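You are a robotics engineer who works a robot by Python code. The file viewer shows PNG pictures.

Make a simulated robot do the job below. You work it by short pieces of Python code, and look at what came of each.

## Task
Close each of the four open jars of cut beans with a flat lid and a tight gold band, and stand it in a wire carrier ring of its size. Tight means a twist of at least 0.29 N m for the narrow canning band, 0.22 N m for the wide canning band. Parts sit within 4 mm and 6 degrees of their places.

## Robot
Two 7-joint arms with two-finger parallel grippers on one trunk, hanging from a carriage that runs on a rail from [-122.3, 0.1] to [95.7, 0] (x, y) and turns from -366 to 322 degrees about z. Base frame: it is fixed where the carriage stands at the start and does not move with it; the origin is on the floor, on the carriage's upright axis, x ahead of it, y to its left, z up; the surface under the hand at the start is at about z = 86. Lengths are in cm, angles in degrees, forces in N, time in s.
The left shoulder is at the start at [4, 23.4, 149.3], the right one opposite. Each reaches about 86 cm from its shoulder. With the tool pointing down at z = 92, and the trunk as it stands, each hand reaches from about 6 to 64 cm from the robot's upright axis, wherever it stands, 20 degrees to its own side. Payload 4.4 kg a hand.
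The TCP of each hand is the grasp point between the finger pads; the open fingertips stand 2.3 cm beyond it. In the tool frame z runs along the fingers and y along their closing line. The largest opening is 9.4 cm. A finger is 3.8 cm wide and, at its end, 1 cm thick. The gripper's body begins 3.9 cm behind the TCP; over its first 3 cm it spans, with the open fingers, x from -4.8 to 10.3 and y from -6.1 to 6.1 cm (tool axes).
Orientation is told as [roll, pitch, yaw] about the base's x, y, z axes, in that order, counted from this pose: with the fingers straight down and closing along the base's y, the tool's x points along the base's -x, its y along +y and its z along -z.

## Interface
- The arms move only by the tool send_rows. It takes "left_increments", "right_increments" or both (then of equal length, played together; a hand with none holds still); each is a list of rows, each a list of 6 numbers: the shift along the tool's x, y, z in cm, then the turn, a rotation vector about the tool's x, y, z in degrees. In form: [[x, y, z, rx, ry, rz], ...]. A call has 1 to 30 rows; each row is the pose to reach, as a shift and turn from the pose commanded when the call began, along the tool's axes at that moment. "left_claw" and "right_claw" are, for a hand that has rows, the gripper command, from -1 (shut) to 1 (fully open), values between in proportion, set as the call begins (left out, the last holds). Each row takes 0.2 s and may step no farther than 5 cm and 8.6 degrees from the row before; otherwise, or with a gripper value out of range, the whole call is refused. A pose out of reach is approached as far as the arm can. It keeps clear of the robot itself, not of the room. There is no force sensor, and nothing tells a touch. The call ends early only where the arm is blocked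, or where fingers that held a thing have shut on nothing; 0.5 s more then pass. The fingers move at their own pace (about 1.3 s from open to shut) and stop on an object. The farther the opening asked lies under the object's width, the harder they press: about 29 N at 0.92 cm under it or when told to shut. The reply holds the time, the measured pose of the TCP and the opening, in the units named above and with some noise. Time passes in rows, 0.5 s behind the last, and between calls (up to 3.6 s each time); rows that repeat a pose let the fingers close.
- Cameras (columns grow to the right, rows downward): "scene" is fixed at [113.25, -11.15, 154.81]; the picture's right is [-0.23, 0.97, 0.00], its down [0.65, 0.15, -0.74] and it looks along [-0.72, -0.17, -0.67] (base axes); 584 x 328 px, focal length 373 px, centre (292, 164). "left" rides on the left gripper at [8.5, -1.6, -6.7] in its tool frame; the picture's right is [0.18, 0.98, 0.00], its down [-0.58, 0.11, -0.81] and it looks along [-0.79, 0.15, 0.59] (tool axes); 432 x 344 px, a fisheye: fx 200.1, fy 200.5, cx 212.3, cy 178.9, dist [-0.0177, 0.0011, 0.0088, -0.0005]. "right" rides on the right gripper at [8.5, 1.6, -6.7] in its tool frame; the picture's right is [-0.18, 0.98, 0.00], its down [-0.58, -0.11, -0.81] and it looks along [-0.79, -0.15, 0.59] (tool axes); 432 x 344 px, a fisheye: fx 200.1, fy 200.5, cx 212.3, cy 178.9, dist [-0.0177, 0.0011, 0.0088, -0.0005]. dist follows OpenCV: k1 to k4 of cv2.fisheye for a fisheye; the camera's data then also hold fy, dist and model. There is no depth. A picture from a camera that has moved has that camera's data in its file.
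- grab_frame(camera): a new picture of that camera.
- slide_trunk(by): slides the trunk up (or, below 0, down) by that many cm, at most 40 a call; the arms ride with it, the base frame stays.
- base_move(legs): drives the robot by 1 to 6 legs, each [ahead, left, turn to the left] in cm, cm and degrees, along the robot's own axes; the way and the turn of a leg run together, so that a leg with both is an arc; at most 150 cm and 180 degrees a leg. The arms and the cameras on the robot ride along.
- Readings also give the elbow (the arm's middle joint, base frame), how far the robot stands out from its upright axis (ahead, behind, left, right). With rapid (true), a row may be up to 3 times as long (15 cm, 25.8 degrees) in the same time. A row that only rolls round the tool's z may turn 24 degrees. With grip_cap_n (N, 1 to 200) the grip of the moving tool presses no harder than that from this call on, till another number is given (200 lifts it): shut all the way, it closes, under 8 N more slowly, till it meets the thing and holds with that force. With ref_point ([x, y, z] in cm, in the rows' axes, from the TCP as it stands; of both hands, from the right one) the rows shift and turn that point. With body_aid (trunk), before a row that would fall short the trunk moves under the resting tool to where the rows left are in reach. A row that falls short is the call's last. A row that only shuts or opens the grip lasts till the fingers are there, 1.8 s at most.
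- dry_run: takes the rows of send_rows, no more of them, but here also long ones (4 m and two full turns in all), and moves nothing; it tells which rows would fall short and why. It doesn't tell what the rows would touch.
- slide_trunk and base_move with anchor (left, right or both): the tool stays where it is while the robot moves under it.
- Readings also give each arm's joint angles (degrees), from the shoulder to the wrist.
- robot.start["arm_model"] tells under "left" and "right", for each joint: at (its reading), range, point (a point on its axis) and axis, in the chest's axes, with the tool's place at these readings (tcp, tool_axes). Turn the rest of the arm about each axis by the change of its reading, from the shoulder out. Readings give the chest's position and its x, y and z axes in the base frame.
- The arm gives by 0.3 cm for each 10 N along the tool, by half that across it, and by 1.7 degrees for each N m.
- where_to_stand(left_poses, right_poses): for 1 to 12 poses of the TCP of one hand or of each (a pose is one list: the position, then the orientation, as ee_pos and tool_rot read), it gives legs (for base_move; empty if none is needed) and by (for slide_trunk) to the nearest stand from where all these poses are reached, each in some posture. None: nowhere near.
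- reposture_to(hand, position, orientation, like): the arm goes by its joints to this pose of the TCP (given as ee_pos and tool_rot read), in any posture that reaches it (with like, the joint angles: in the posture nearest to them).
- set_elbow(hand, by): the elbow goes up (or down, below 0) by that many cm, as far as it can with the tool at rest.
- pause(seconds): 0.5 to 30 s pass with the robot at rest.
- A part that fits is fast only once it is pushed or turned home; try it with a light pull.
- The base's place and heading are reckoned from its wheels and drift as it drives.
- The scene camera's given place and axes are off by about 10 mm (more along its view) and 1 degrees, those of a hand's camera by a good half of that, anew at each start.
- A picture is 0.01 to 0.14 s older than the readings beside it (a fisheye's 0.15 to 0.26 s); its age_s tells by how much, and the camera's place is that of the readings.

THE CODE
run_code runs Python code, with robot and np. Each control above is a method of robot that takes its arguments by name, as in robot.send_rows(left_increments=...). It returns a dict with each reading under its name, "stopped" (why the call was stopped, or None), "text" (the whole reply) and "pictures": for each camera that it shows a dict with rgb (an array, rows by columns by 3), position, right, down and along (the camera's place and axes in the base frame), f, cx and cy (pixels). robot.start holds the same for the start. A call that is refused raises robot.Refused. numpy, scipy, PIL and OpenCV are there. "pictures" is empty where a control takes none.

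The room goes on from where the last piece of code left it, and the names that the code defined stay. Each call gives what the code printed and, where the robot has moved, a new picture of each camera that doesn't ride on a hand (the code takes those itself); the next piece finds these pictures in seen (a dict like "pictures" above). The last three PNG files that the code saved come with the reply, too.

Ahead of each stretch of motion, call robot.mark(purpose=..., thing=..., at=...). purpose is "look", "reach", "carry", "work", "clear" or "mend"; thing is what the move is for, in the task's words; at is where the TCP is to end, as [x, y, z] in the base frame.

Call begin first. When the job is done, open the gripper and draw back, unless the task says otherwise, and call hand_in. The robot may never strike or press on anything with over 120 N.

Request:
begin()

```text
The code runs in /workdir/runs/start0.
t: 0.0
left_ee_pos: [51.46, 0.03, 119.28]
left_tool_rot: [0.0, 0.1, 0.1]
left_gripper_width: 9.42
left_joint angles: [67.1, 14.7, -80.8, 88.5, 67.8, -92.3, 71.5]
left_elbow: [38.29, 30.14, 135.6]
right_ee_pos: [34.03, -39.4, 114.01]
right_tool_rot: [-0.1, 0.0, 0.0]
right_gripper_width: 9.4
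right_joint angles: [-5.7, 34.9, 6.9, 123.1, 39.5, -114.9, 14.7]
right_elbow: [3.88, -45.22, 118.56]
trunk travel left (down, up): [-71.0, 6.0]
robot x, y, heading: [-0.22, -0.35, 0.1]
stands out: [56.3, 9.4, 36.9, 52.8]
chest position: [-0.02, 0.05, 149.33]
chest axes: [[1.0, 0.0, 0.0], [0.0, 1.0, 0.0], [0.0, 0.0, 1.0]]
at 0 s; pictures: scene
```

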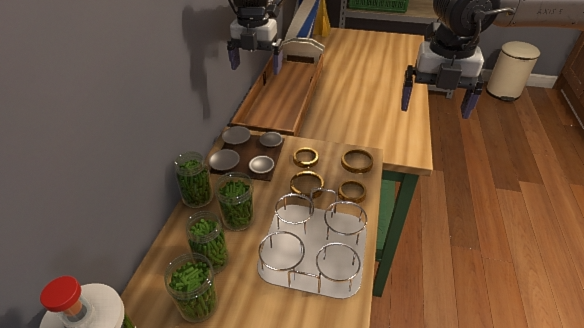

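```python
import numpy as np, cv2, json
from PIL import Image
print(robot.start.keys())
for k,v in robot.start.items():
    if k not in('pictures',): print(k, v)
p=robot.start['pictures']['scene']
print({k:v for k,v in p.items() if k!='rgb'})
def save(p,name,s=3,crop=None):
    im=p['rgb'] if isinstance(p,dict) else p
    if crop: im=im[crop[1]:crop[3],crop[0]:crop[2]]
    im=cv2.resize(im,None,fx=s,fy=s,interpolation=cv2.INTER_CUBIC)
    Image.fromarray(im).save(name)
save(p,'scene.png',5,(130,100,420,328))
r=robot.grab_frame(camera='left'); pl=r['pictures']['left']; save(pl,'l.png')
r=robot.grab_frame(camera='right'); pr=r['pictures']['right']; save(pr,'r.png')
print({k:v for k,v in pl.items() if k!='rgb'})
print({k:v for k,v in pr.items() if k!='rgb'})
print(r['text'])
```

```text
dict_keys(['stopped', 'text', 't', 'left_ee_pos', 'left_tool_rot', 'left_gripper_width', 'left_joint angles', 'left_elbow', 'right_ee_pos', 'right_tool_rot', 'right_gripper_width', 'right_joint angles', 'right_elbow', 'trunk travel left (down, up)', 'robot x, y, heading', 'stands out', 'chest position', 'chest axes', 'pictures', 'arm_model'])
stopped None
text t: 0.0
left_ee_pos: [51.46, 0.03, 119.28]
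left_tool_rot: [0.0, 0.1, 0.1]
left_gripper_width: 9.42
left_joint angles: [67.1, 14.7, -80.8, 88.5, 67.8, -92.3, 71.5]
left_elbow: [38.29, 30.14, 135.6]
right_ee_pos: [34.03, -39.4, 114.01]
right_tool_rot: [-0.1, 0.0, 0.0]
right_gripper_width: 9.4
right_joint angles: [-5.7, 34.9, 6.9, 123.1, 39.5, -114.9, 14.7]
right_elbow: [3.88, -45.22, 118.56]
trunk travel left (down, up): [-71.0, 6.0]
robot x, y, heading: [-0.22, -0.35, 0.1]
stands out: [56.3, 9.4, 36.9, 52.8]
chest position: [-0.02, 0.05, 149.33]
chest axes: [[1.0, 0.0, 0.0], [0.0, 1.0, 0.0], [0.0, 0.0, 1.0]]
t 0.0
left_ee_pos [51.46, 0.03, 119.28]
left_tool_rot [0.0, 0.1, 0.1]
left_gripper_width 9.42
left_joint angles [67.1, 14.7, -80.8, 88.5, 67.8, -92.3, 71.5]
left_elbow [38.29, 30.14, 135.6]
right_ee_pos [34.03, -39.4, 114.01]
right_tool_rot [-0.1, 0.0, 0.0]
right_gripper_width 9.4
right_joint angles [-5.7, 34.9, 6.9, 123.1, 39.5, -114.9, 14.7]
right_elbow [3.88, -45.22, 118.56]
trunk travel left (down, up) [-71.0, 6.0]
robot x, y, heading [-0.22, -0.35, 0.1]
stands out [56.3, 9.4, 36.9, 52.8]
chest position [-0.02, 0.05, 149.33]
chest axes [[1.0, 0.0, 0.0], [0.0, 1.0, 0.0], [0.0, 0.0, 1.0]]
arm_model {'left': {'at': [67.14, 14.75, -80.76, 88.47, 67.84, -92.33, 71.53], 'range': [[-66.0, 170.0], [-23.0, 147.0], [-147.0, 147.0], [2.0, 144.0], [-164.0, 164.0], [-115.0, 115.0], [-172.0, 172.0]], 'point': [[4.0, 16.14, 0.0], [4.0, 23.43, 0.0], [14.01, 26.29, -4.22], [38.29, 29.98, -13.91], [44.36, 20.99, -14.67], [51.39, 0.02, -13.78], [51.39, 0.02, -19.28]], 'axis': [[0.0, -1.0, 0.0], [0.3885, 0.0, 0.9215], [-0.8911, -0.2545, 0.3757], [-0.3458, -0.1553, -0.9254], [-0.3176, 0.9474, -0.0403], [-0.9481, -0.3179, 0.0001], [0.0002, -0.0003, 1.0]], 'slides': [False, False, False, False, False, False, False], 'tcp': [51.39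, 0.03, -29.98], 'tool_axes': [[-1.0, -0.0011, 0.0002], [-0.0011, 1.0, 0.0003], [-0.0002, 0.0003, -1.0]]}, 'right': {'at': [-5.73, 34.91, 6.95, 123.14, 39.52, -114.88, 14.68], 'range': [[-66.0, 170.0], [-23.0, 147.0], [-147.0, 147.0], [2.0, 144.0], [-164.0, 164.0], [-115.0, 115.0], [-172.0, 172.0]], 'point': [[4.0, -16.14, 0.0], [4.0, -23.44, 0.0], [3.08, -29.86, -9.17], [4.04, -45.18, -30.65], [14.67, -44.45, -28.46], [34.09, -39.36, -19.14], [34.09, -39.36, -24.64]], 'axis': [[0.0, -1.0, 0.0], [-0.995, 0.0, 0.0998], [-0.0819, -0.5723, -0.816], [-0.0637, -0.814, 0.5773], [0.8775, 0.2298, 0.4208], [0.2533, -0.9674, 0.0], [0.0, 0.0, -1.0]], 'slides': [False, False, False, False, False, False, False], 'tcp': [34.1, -39.36, -35.34], 'tool_axes': [[-1.0, 0.0001, 0.0], [0.0001, 1.0, 0.0], [0.0, 0.0, -1.0]]}}
{'position': array([113.25, -11.15, 154.81]), 'right': array([-0.2259,  0.9742,  0.    ]), 'down': array([ 0.652 ,  0.1512, -0.743 ]), 'along': array([-0.7238, -0.1678, -0.6693]), 'f': 373.1, 'cx': 292.0, 'cy': 164.0, 'age_s': 0.074}
{'position': array([ 42.83,  -1.62, 125.96]), 'right': array([-0.1843,  0.9829,  0.0015]), 'down': array([0.5813, 0.1078, 0.8065]), 'along': array([ 0.7925,  0.1495, -0.5911]), 'f': 200.1, 'cx': 212.3, 'cy': 178.9, 'fy': 200.5, 'dist': array([-0.0177,  0.0011,  0.0088, -0.0005]), 'model': 'fisheye', 'age_s': 0.212}
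{'position': array([ 25.61, -37.87, 120.56]), 'right': array([ 1.842e-01,  9.829e-01, -2.000e-04]), 'down': array([ 0.5824, -0.109 ,  0.8055]), 'along': array([ 0.7917, -0.1485, -0.5926]), 'f': 200.1, 'cx': 212.3, 'cy': 178.9, 'fy': 200.5, 'dist': array([-0.0177,  0.0011,  0.0088, -0.0005]), 'model': 'fisheye', 'age_s': 0.187}
taken
at 0 s; pictures: scene.png, l.png, r.png
```

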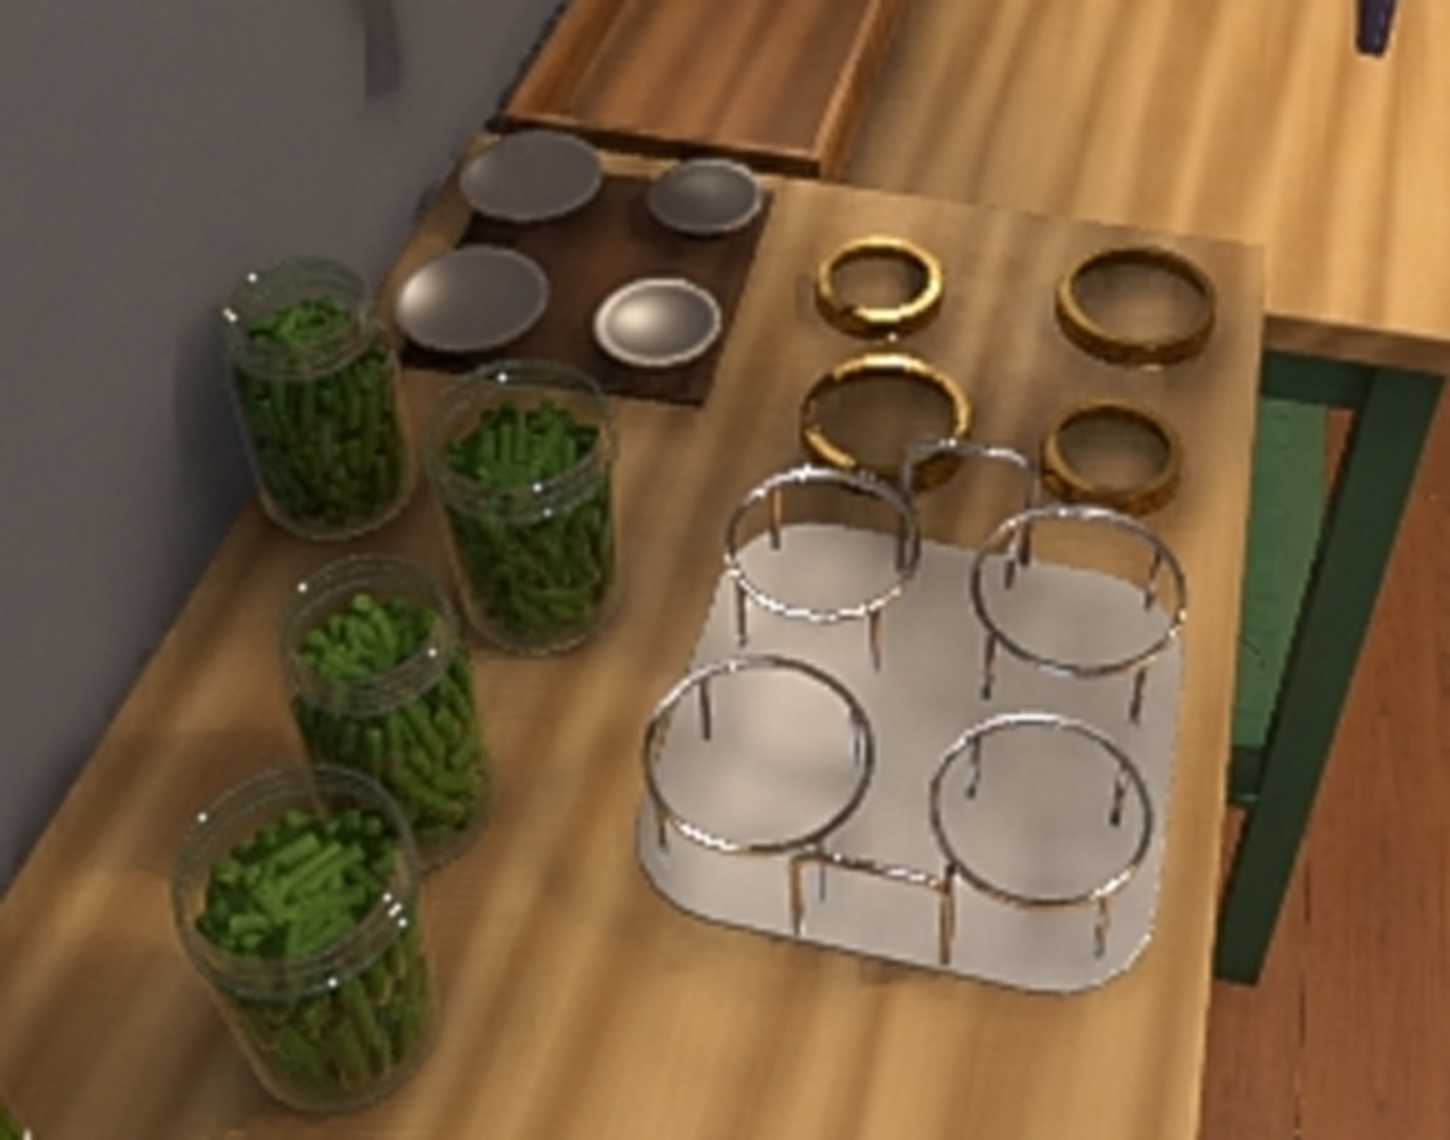

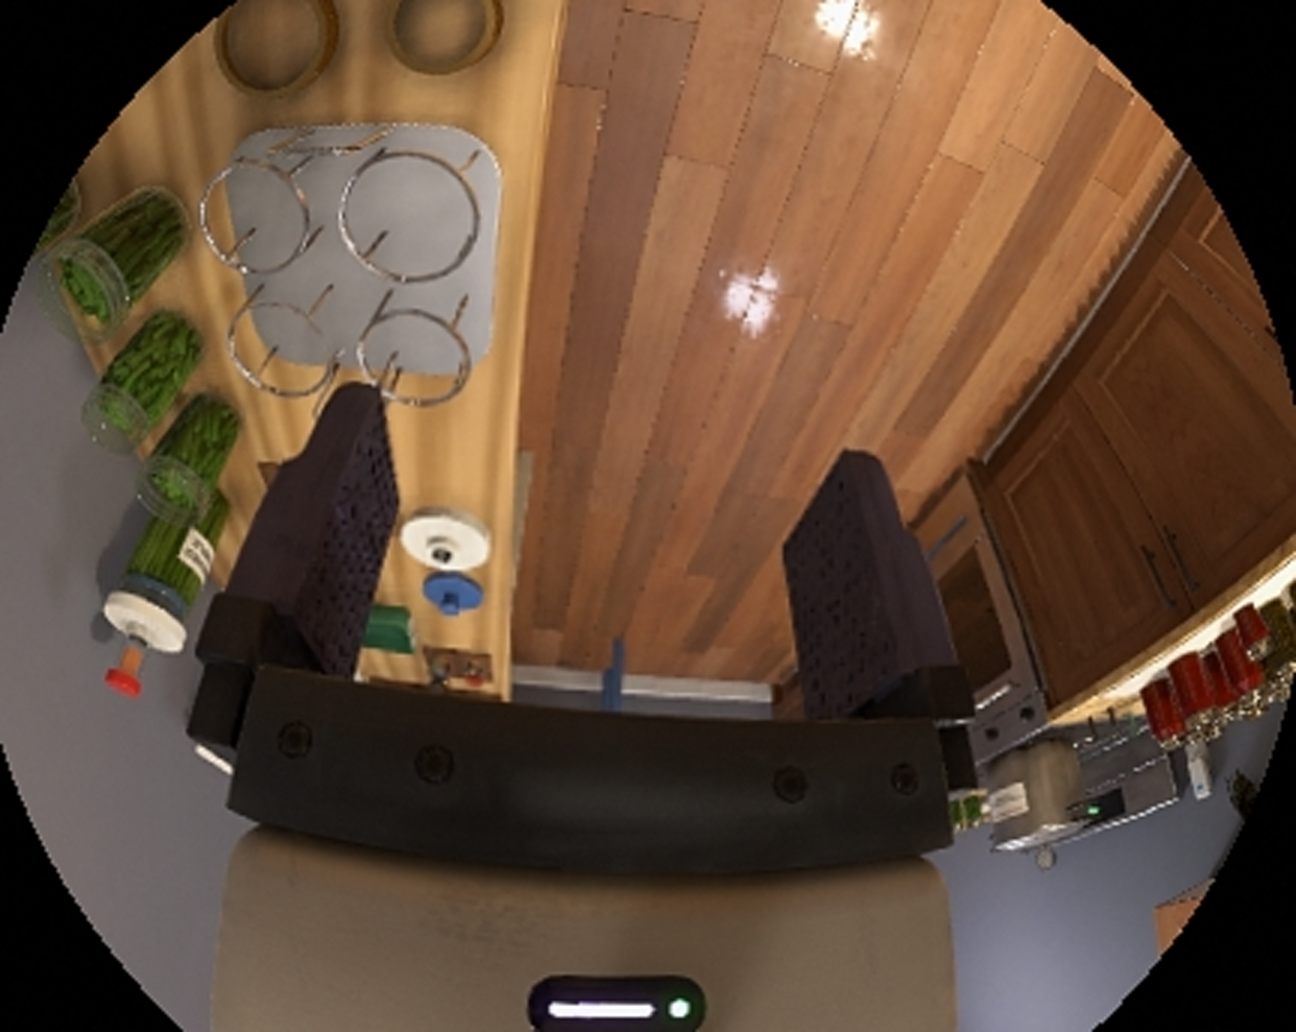

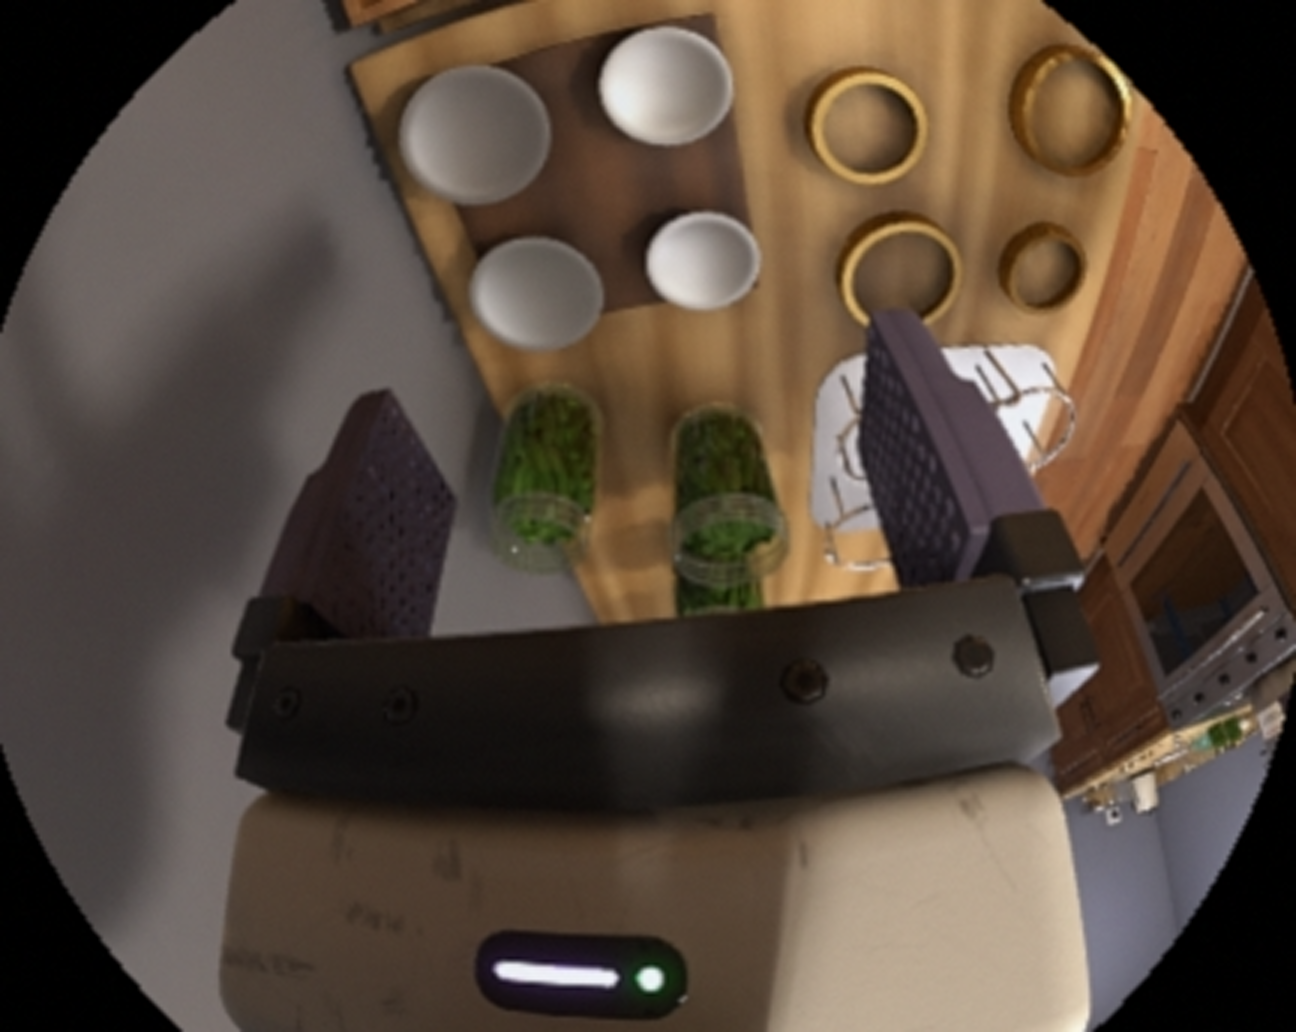

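```python
from scipy.spatial.transform import Rotation as Rot
from scipy.optimize import least_squares
np.set_printoptions(precision=2,suppress=True,linewidth=160)
def camR(p):
    M=np.array([p['right'],p['down'],p['along']],float).T
    u,s,vt=np.linalg.svd(M); return u@vt
def proj(p,P):
    P=np.atleast_2d(np.array(P,float))
    q=(P-np.array(p['position']))@camR(p)
    if p.get('model')=='fisheye':
        r=np.hypot(q[:,0],q[:,1]); th=np.arctan2(r,q[:,2]); k=p['dist']
        td=th*(1+k[0]*th**2+k[1]*th**4+k[2]*th**6+k[3]*th**8)
        s=td/np.maximum(r,1e-9)
        return np.c_[p['cx']+p['f']*q[:,0]*s,p['cy']+p['fy']*q[:,1]*s]
    return np.c_[p['cx']+p['f']*q[:,0]/q[:,2],p['cy']+p['f']*q[:,1]/q[:,2]]
def ray(p,uv):
    uv=np.atleast_2d(np.array(uv,float))
    x=(uv[:,0]-p['cx'])/p['f']; y=(uv[:,1]-p['cy'])/p.get('fy',p['f'])
    if p.get('model')=='fisheye':
        td=np.hypot(x,y); th=td.copy(); k=p['dist']
        for _ in range(20):
            th=th-(th*(1+k[0]*th**2+k[1]*th**4+k[2]*th**6+k[3]*th**8)-td)/(1+3*k[0]*th**2+5*k[1]*th**4+7*k[2]*th**6+9*k[3]*th**8)
        s=np.sin(th)/np.maximum(td,1e-9)
        d=np.c_[x*s,y*s,np.cos(th)]
    else:
        d=np.c_[x,y,np.ones_like(x)]; d/=np.linalg.norm(d,axis=1)[:,None]
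    return d@camR(p).T
def onz(p,uv,z):
    d=ray(p,uv); o=np.array(p['position']); t=(z-o[2])/d[:,2]
    return o+d*t[:,None]
def tri(obs):
    A=np.zeros((3,3)); b=np.zeros(3)
    for p,uv in obs:
        d=ray(p,uv)[0]; M=np.eye(3)-np.outer(d,d); A+=M; b+=M@np.array(p['position'])
    X=np.linalg.solve(A,b)
    return X,[float(np.linalg.norm(np.cross(X-np.array(p['position']),ray(p,uv)[0]))) for p,uv in obs]
def grab(cam,n=4):
    ps=[robot.grab_frame(camera=cam)['pictures'][cam] for _ in range(n)]
    p=dict(ps[-1]); p['rgb']=np.clip(np.round(np.mean([q['rgb'].astype(float) for q in ps],0)),0,255).astype(np.uint8)
    for k in('position','right','down','along'): p[k]=np.mean([q[k] for q in ps],0)
    p['spread']=np.std([q['position'] for q in ps],0)
    return p
S0=grab('scene',8); L0=grab('left',8); R0=grab('right',8)
print(L0['spread'],L0['position'],R0['position'])
s=lambda x,y:(130+x/5,100+y/5)
h=lambda x,y:(x/3,y/3)
for n,a,b in [('lidW far',s(530,177),h(475,134)),('lidN far',s(705,197),h(666,86)),('lidW near',s(473,298),h(537,293)),('lidN near',s(658,322),h(703,261)),
 ('bandN1',s(880,279),h(868,131)),('bandW1',s(1136,297),h(1076,113)),('bandW2',s(886,413),h(901,277)),('bandN2',s(1112,450),h(1046,271))]:
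    print(n,tri([(S0,a),(R0,b)]))
print('bandN2',tri([(S0,s(1112,450)),(L0,h(442,22))]))
print('bandW2',tri([(S0,s(886,413)),(L0,h(272,38))]))
for n,a,b in [('r1',s(823,543),h(256,215)),('r2',s(1080,590),h(410,215)),('r3',s(759,754),h(284,348)),('r4',s(1042,810),h(415,356))]:
    print(n,tri([(S0,a),(L0,b)]))
print('j1',tri([(S0,s(299,311)),(R0,h(540,542))]))
print('j2',tri([(S0,s(520,425)),(R0,h(730,548))]))
print('j3',tri([(S0,s(368,622)),(L0,h(113,420))]))
print('j4',tri([(S0,s(295,865)),(L0,h(172,492))]))
print('counter',onz(S0,[s(1262,248),s(1198,1140),s(478,135),s(0,920),s(703,405),s(773,193)],86))
save(S0,'scene.png',3)
```

```text
[0. 0. 0.] [ 42.83  -1.62 125.96] [ 25.61 -37.87 120.56]
lidW far (array([ 32.02, -47.42,  87.68]), [0.514361092045632, 0.5143610920456168])
lidN far (array([ 31.64, -36.95,  87.57]), [0.5961999573856468, 0.5961999573856409])
lidW near (array([ 43.01, -46.89,  87.76]), [0.5915860617585811, 0.5915860617585715])
lidN near (array([ 42.75, -36.51,  87.7 ]), [0.6143120630578736, 0.6143120630578842])
bandN1 (array([ 35.45, -25.82,  86.44]), [0.6575573902584274, 0.657557390258412])
bandW1 (array([ 33.39, -11.42,  86.1 ]), [0.42831465617248354, 0.42831465617249304])
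bandW2 (array([ 45.8 , -23.35,  86.49]), [0.5960151245329846, 0.5960151245329858])
bandN2 (array([ 45.56, -11.5 ,  86.16]), [0.46770926104737354, 0.46770926104737437])
bandN2 (array([ 46.77, -11.66,  88.04]), [0.5793958829129844, 0.5793958829129809])
bandW2 (array([ 47.06, -22.88,  88.4 ]), [0.42854901635324855, 0.4285490163532587])
r1 (array([ 58.69, -23.6 ,  91.31]), [0.5139151540537825, 0.5139151540537975])
r2 (array([ 58.86, -12.2 ,  91.32]), [0.6748770096009757, 0.6748770096009761])
r3 (array([ 70.24, -23.64,  91.18]), [0.4697302637036564, 0.4697302637036687])
r4 (array([ 70.35, -12.33,  91.25]), [0.6868619103381155, 0.6868619103381257])
j1 (array([ 55.57, -49.45,  97.36]), [0.6103763402752476, 0.6103763402752641])
j2 (array([ 59.84, -37.2 ,  96.58]), [0.5688261339637154, 0.5688261339637267])
j3 (array([ 72.26, -38.53,  97.99]), [0.4512024064878281, 0.4512024064878222])
j4 (array([ 82.33, -37.13,  97.1 ]), [0.4135990932574462, 0.4135990932574444])
counter [[ 26.92  -4.45  86.  ]
 [ 79.8   -4.15  86.  ]
 [ 26.81 -52.3   86.  ]
 [ 81.73 -52.22  86.  ]
 [ 46.6  -32.37  86.  ]
 [ 28.32 -33.11  86.  ]]
at 0 s; pictures: scene.png
```

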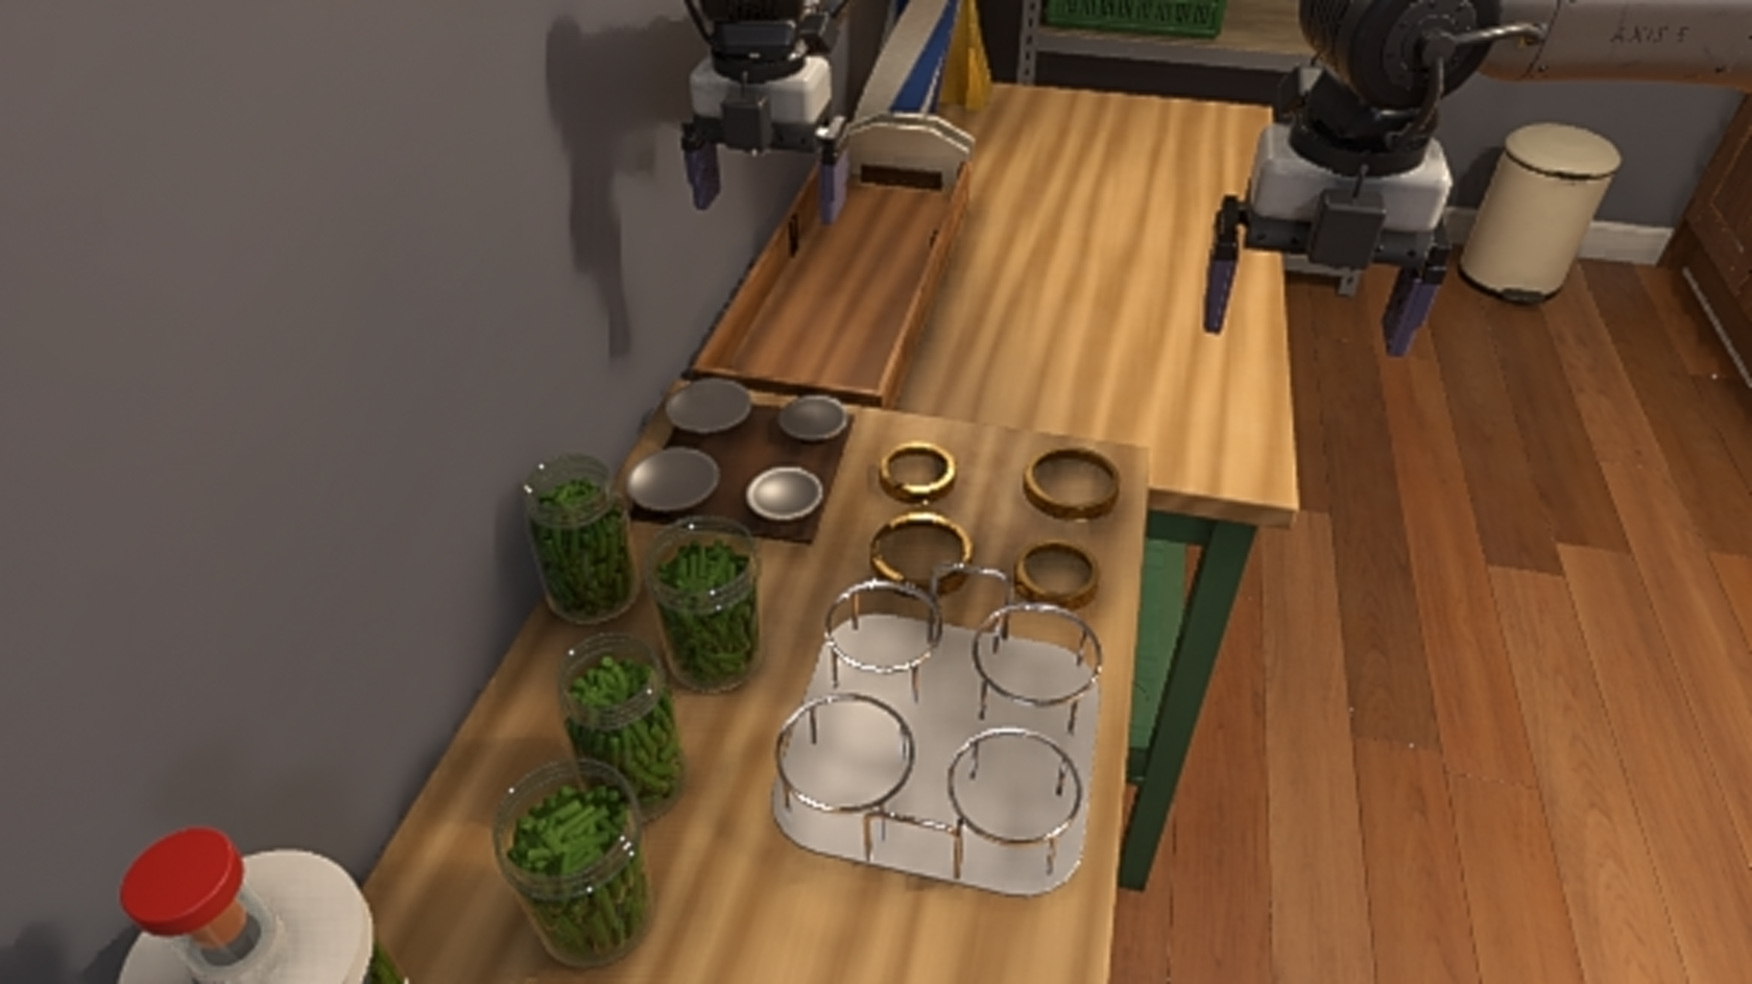

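```python
def zoom(p,c,w,s=8,name=None,grid=10,gain=1.0,gamma=1.0,marks=None):
    x0,y0=int(round(c[0]-w[0]/2)),int(round(c[1]-w[1]/2))
    im=p['rgb']; pad=200
    im=cv2.copyMakeBorder(im,pad,pad,pad,pad,cv2.BORDER_CONSTANT)[y0+pad:y0+pad+w[1],x0+pad:x0+pad+w[0]]
    im=cv2.resize(im,None,fx=s,fy=s,interpolation=cv2.INTER_CUBIC)
    im=np.clip(255*(im/255.*gain)**gamma,0,255).astype(np.uint8)
    if grid:
        for x in range((x0//grid+1)*grid,x0+w[0],grid):
            cv2.line(im,(int((x-x0)*s),0),(int((x-x0)*s),8),(0,255,255),1); cv2.putText(im,str(x),(int((x-x0)*s)-12,22),0,0.4,(0,255,255),1)
        for y in range((y0//grid+1)*grid,y0+w[1],grid):
            cv2.line(im,(0,int((y-y0)*s)),(8,int((y-y0)*s)),(0,255,255),1); cv2.putText(im,str(y),(10,int((y-y0)*s)+4),0,0.4,(0,255,255),1)
    if marks:
        for pts,col in marks:
            for u,v in pts:
                if np.isfinite(u) and abs(u)<2000 and abs(v)<2000: cv2.circle(im,(int(round((u-x0)*s)),int(round((v-y0)*s))),1,col,-1)
    if name: Image.fromarray(im).save(name)
    return im
zoom(R0,(70,110),(140,140),6,'a.png',gain=2.2)
zoom(S0,(235,65),(130,130),8,'b.png',gain=1.8)
zoom(S0,(450,62),(130,124),8,'c.png',gamma=0.6)
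print(tri([(S0,(620/3,353/3)),(R0,h(318,235))]))
for n,uv,z in [('white',h(445,540),88),('blue',h(452,592),88),('plunger jar base',h(205,510),86),('board',h(262,465),86),('green',h(388,628),88),('end',h(508,698),86)]:
    print(n,onz(L0,uv,z))
print('red',tri([(S0,(182/3,877/3)),(L0,h(123,684))]))
print(robot.dry_run(right_increments=[[4,16,0,0,0,0]],left_increments=[[20,20,0,0,0,0]]))
```

```text
(array([ 33.08, -55.16,  93.67]), [0.5163995891437929, 0.5163995891438147])
white [[ 98.24 -12.99  88.  ]]
blue [[109.72 -13.01  88.  ]]
plunger jar base [[100.84 -47.32  86.  ]]
board [[ 90.8  -34.74  86.  ]]
green [[122.78 -23.96  88.  ]]
end [[151.69  -6.05  86.  ]]
red (array([ 96.26, -45.12, 111.88]), [0.48289385941983737, 0.4828938594198248])
{'stopped': None, 'text': 'every row is in reach', 'every row is in reach': '', 'pictures': {}}
at 0 s; pictures: scene, a.png, b.png, c.png
```

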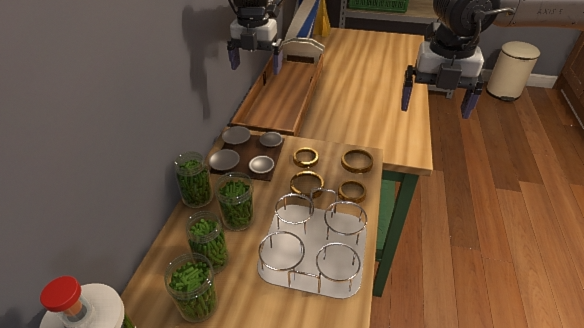

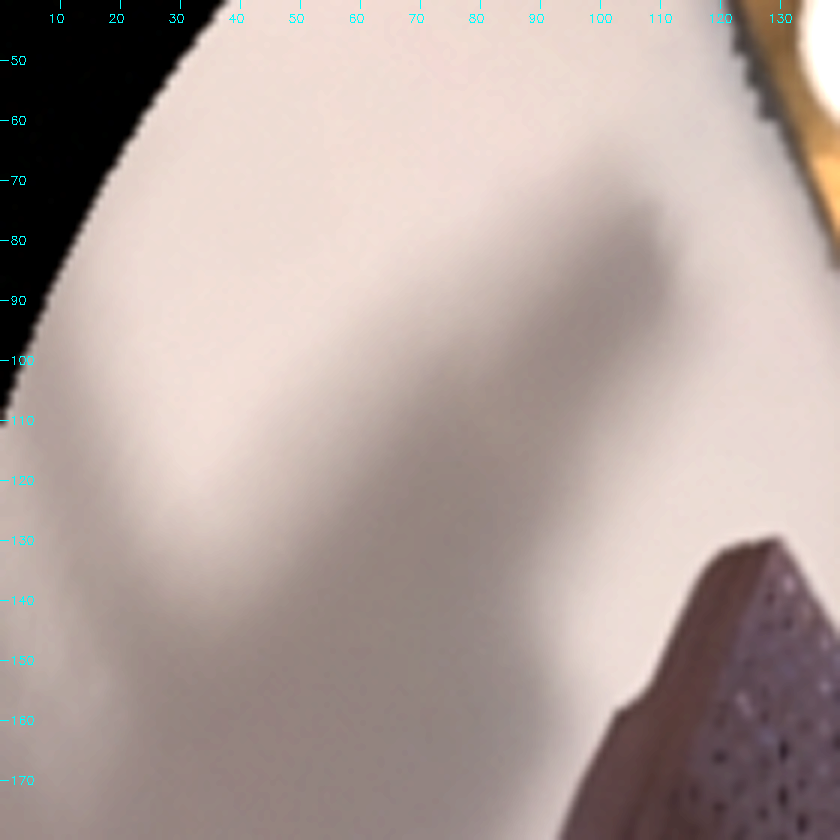

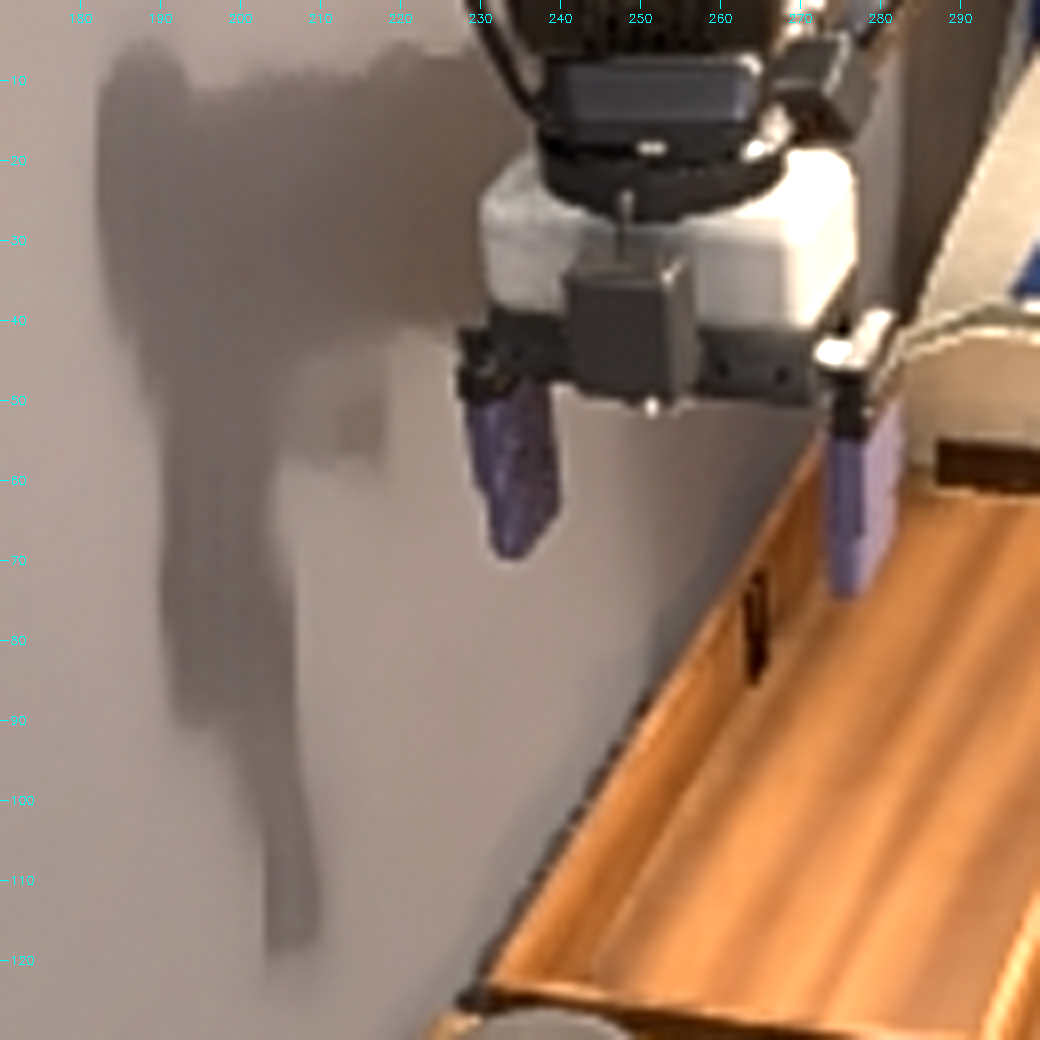

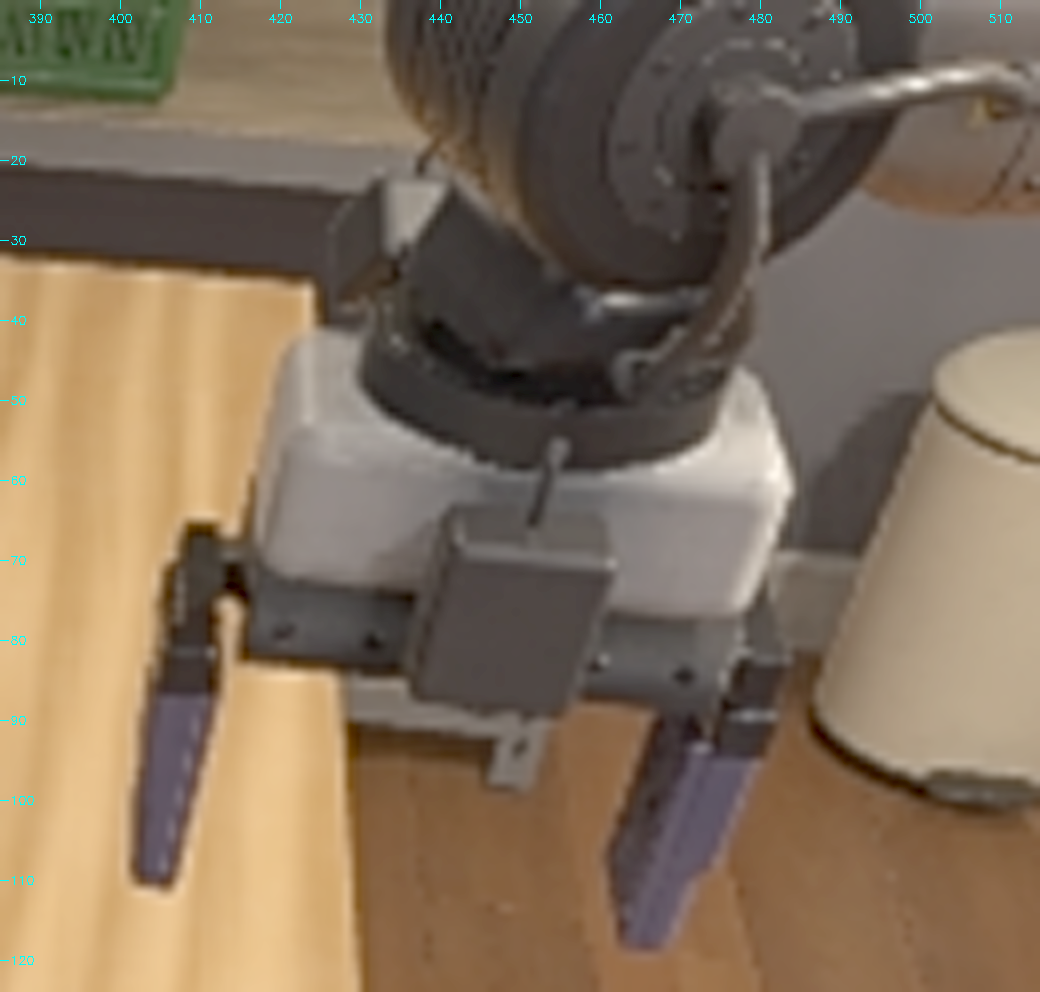

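```python
R_home=np.diag([-1.,1,-1])
def rpy2R(rpy): return Rot.from_euler('xyz',rpy,degrees=True).as_matrix()@R_home
def R2rpy(R): return Rot.from_matrix(R@R_home.T).as_euler('xyz',degrees=True)
st=robot.start
for p,hand in((L0,'left'),(R0,'right')):
    T=rpy2R(st[hand+'_tool_rot']); t=np.array(st[hand+'_ee_pos'])
    print(hand,(p['position']-t)@T); 
    with np.printoptions(precision=4): print((T.T@camR(p)).T)
def finger_pts(w,sgn):
    return np.array([[x,sgn*w/2,2.3] for x in np.linspace(-1.9,1.9,20)]+[[x,sgn*w/2,z] for x in(-1.9,1.9) for z in np.linspace(-3.9,2.3,30)])
T=rpy2R(st['right_tool_rot']); t=np.array(st['right_ee_pos'])
mk=[(proj(R0,t+finger_pts(9.4,sg)@T.T),(0,255,0)) for sg in(1,-1)]
a=zoom(R0,(125,170),(100,110),7,gamma=0.7,marks=mk); b=zoom(R0,(320,150),(100,110),7,gamma=0.7,marks=mk)
Image.fromarray(np.hstack([a,b])).save('a.png')
zoom(R0,(210,165),(120,90),11,'b.png',gamma=0.8)
zoom(S0,(210,235),(110,180),7,'c.png',gamma=0.8)
```

```text
left [ 8.64 -1.63 -6.66]
[[ 0.1826  0.9832 -0.0012]
 [-0.5801  0.1068 -0.8075]
 [-0.7938  0.1481  0.5898]]
right [ 8.42  1.52 -6.55]
[[-0.1842  0.9829 -0.0015]
 [-0.5825 -0.1104 -0.8053]
 [-0.7917 -0.1475  0.5928]]
at 0 s; pictures: a.png, b.png, c.png
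```

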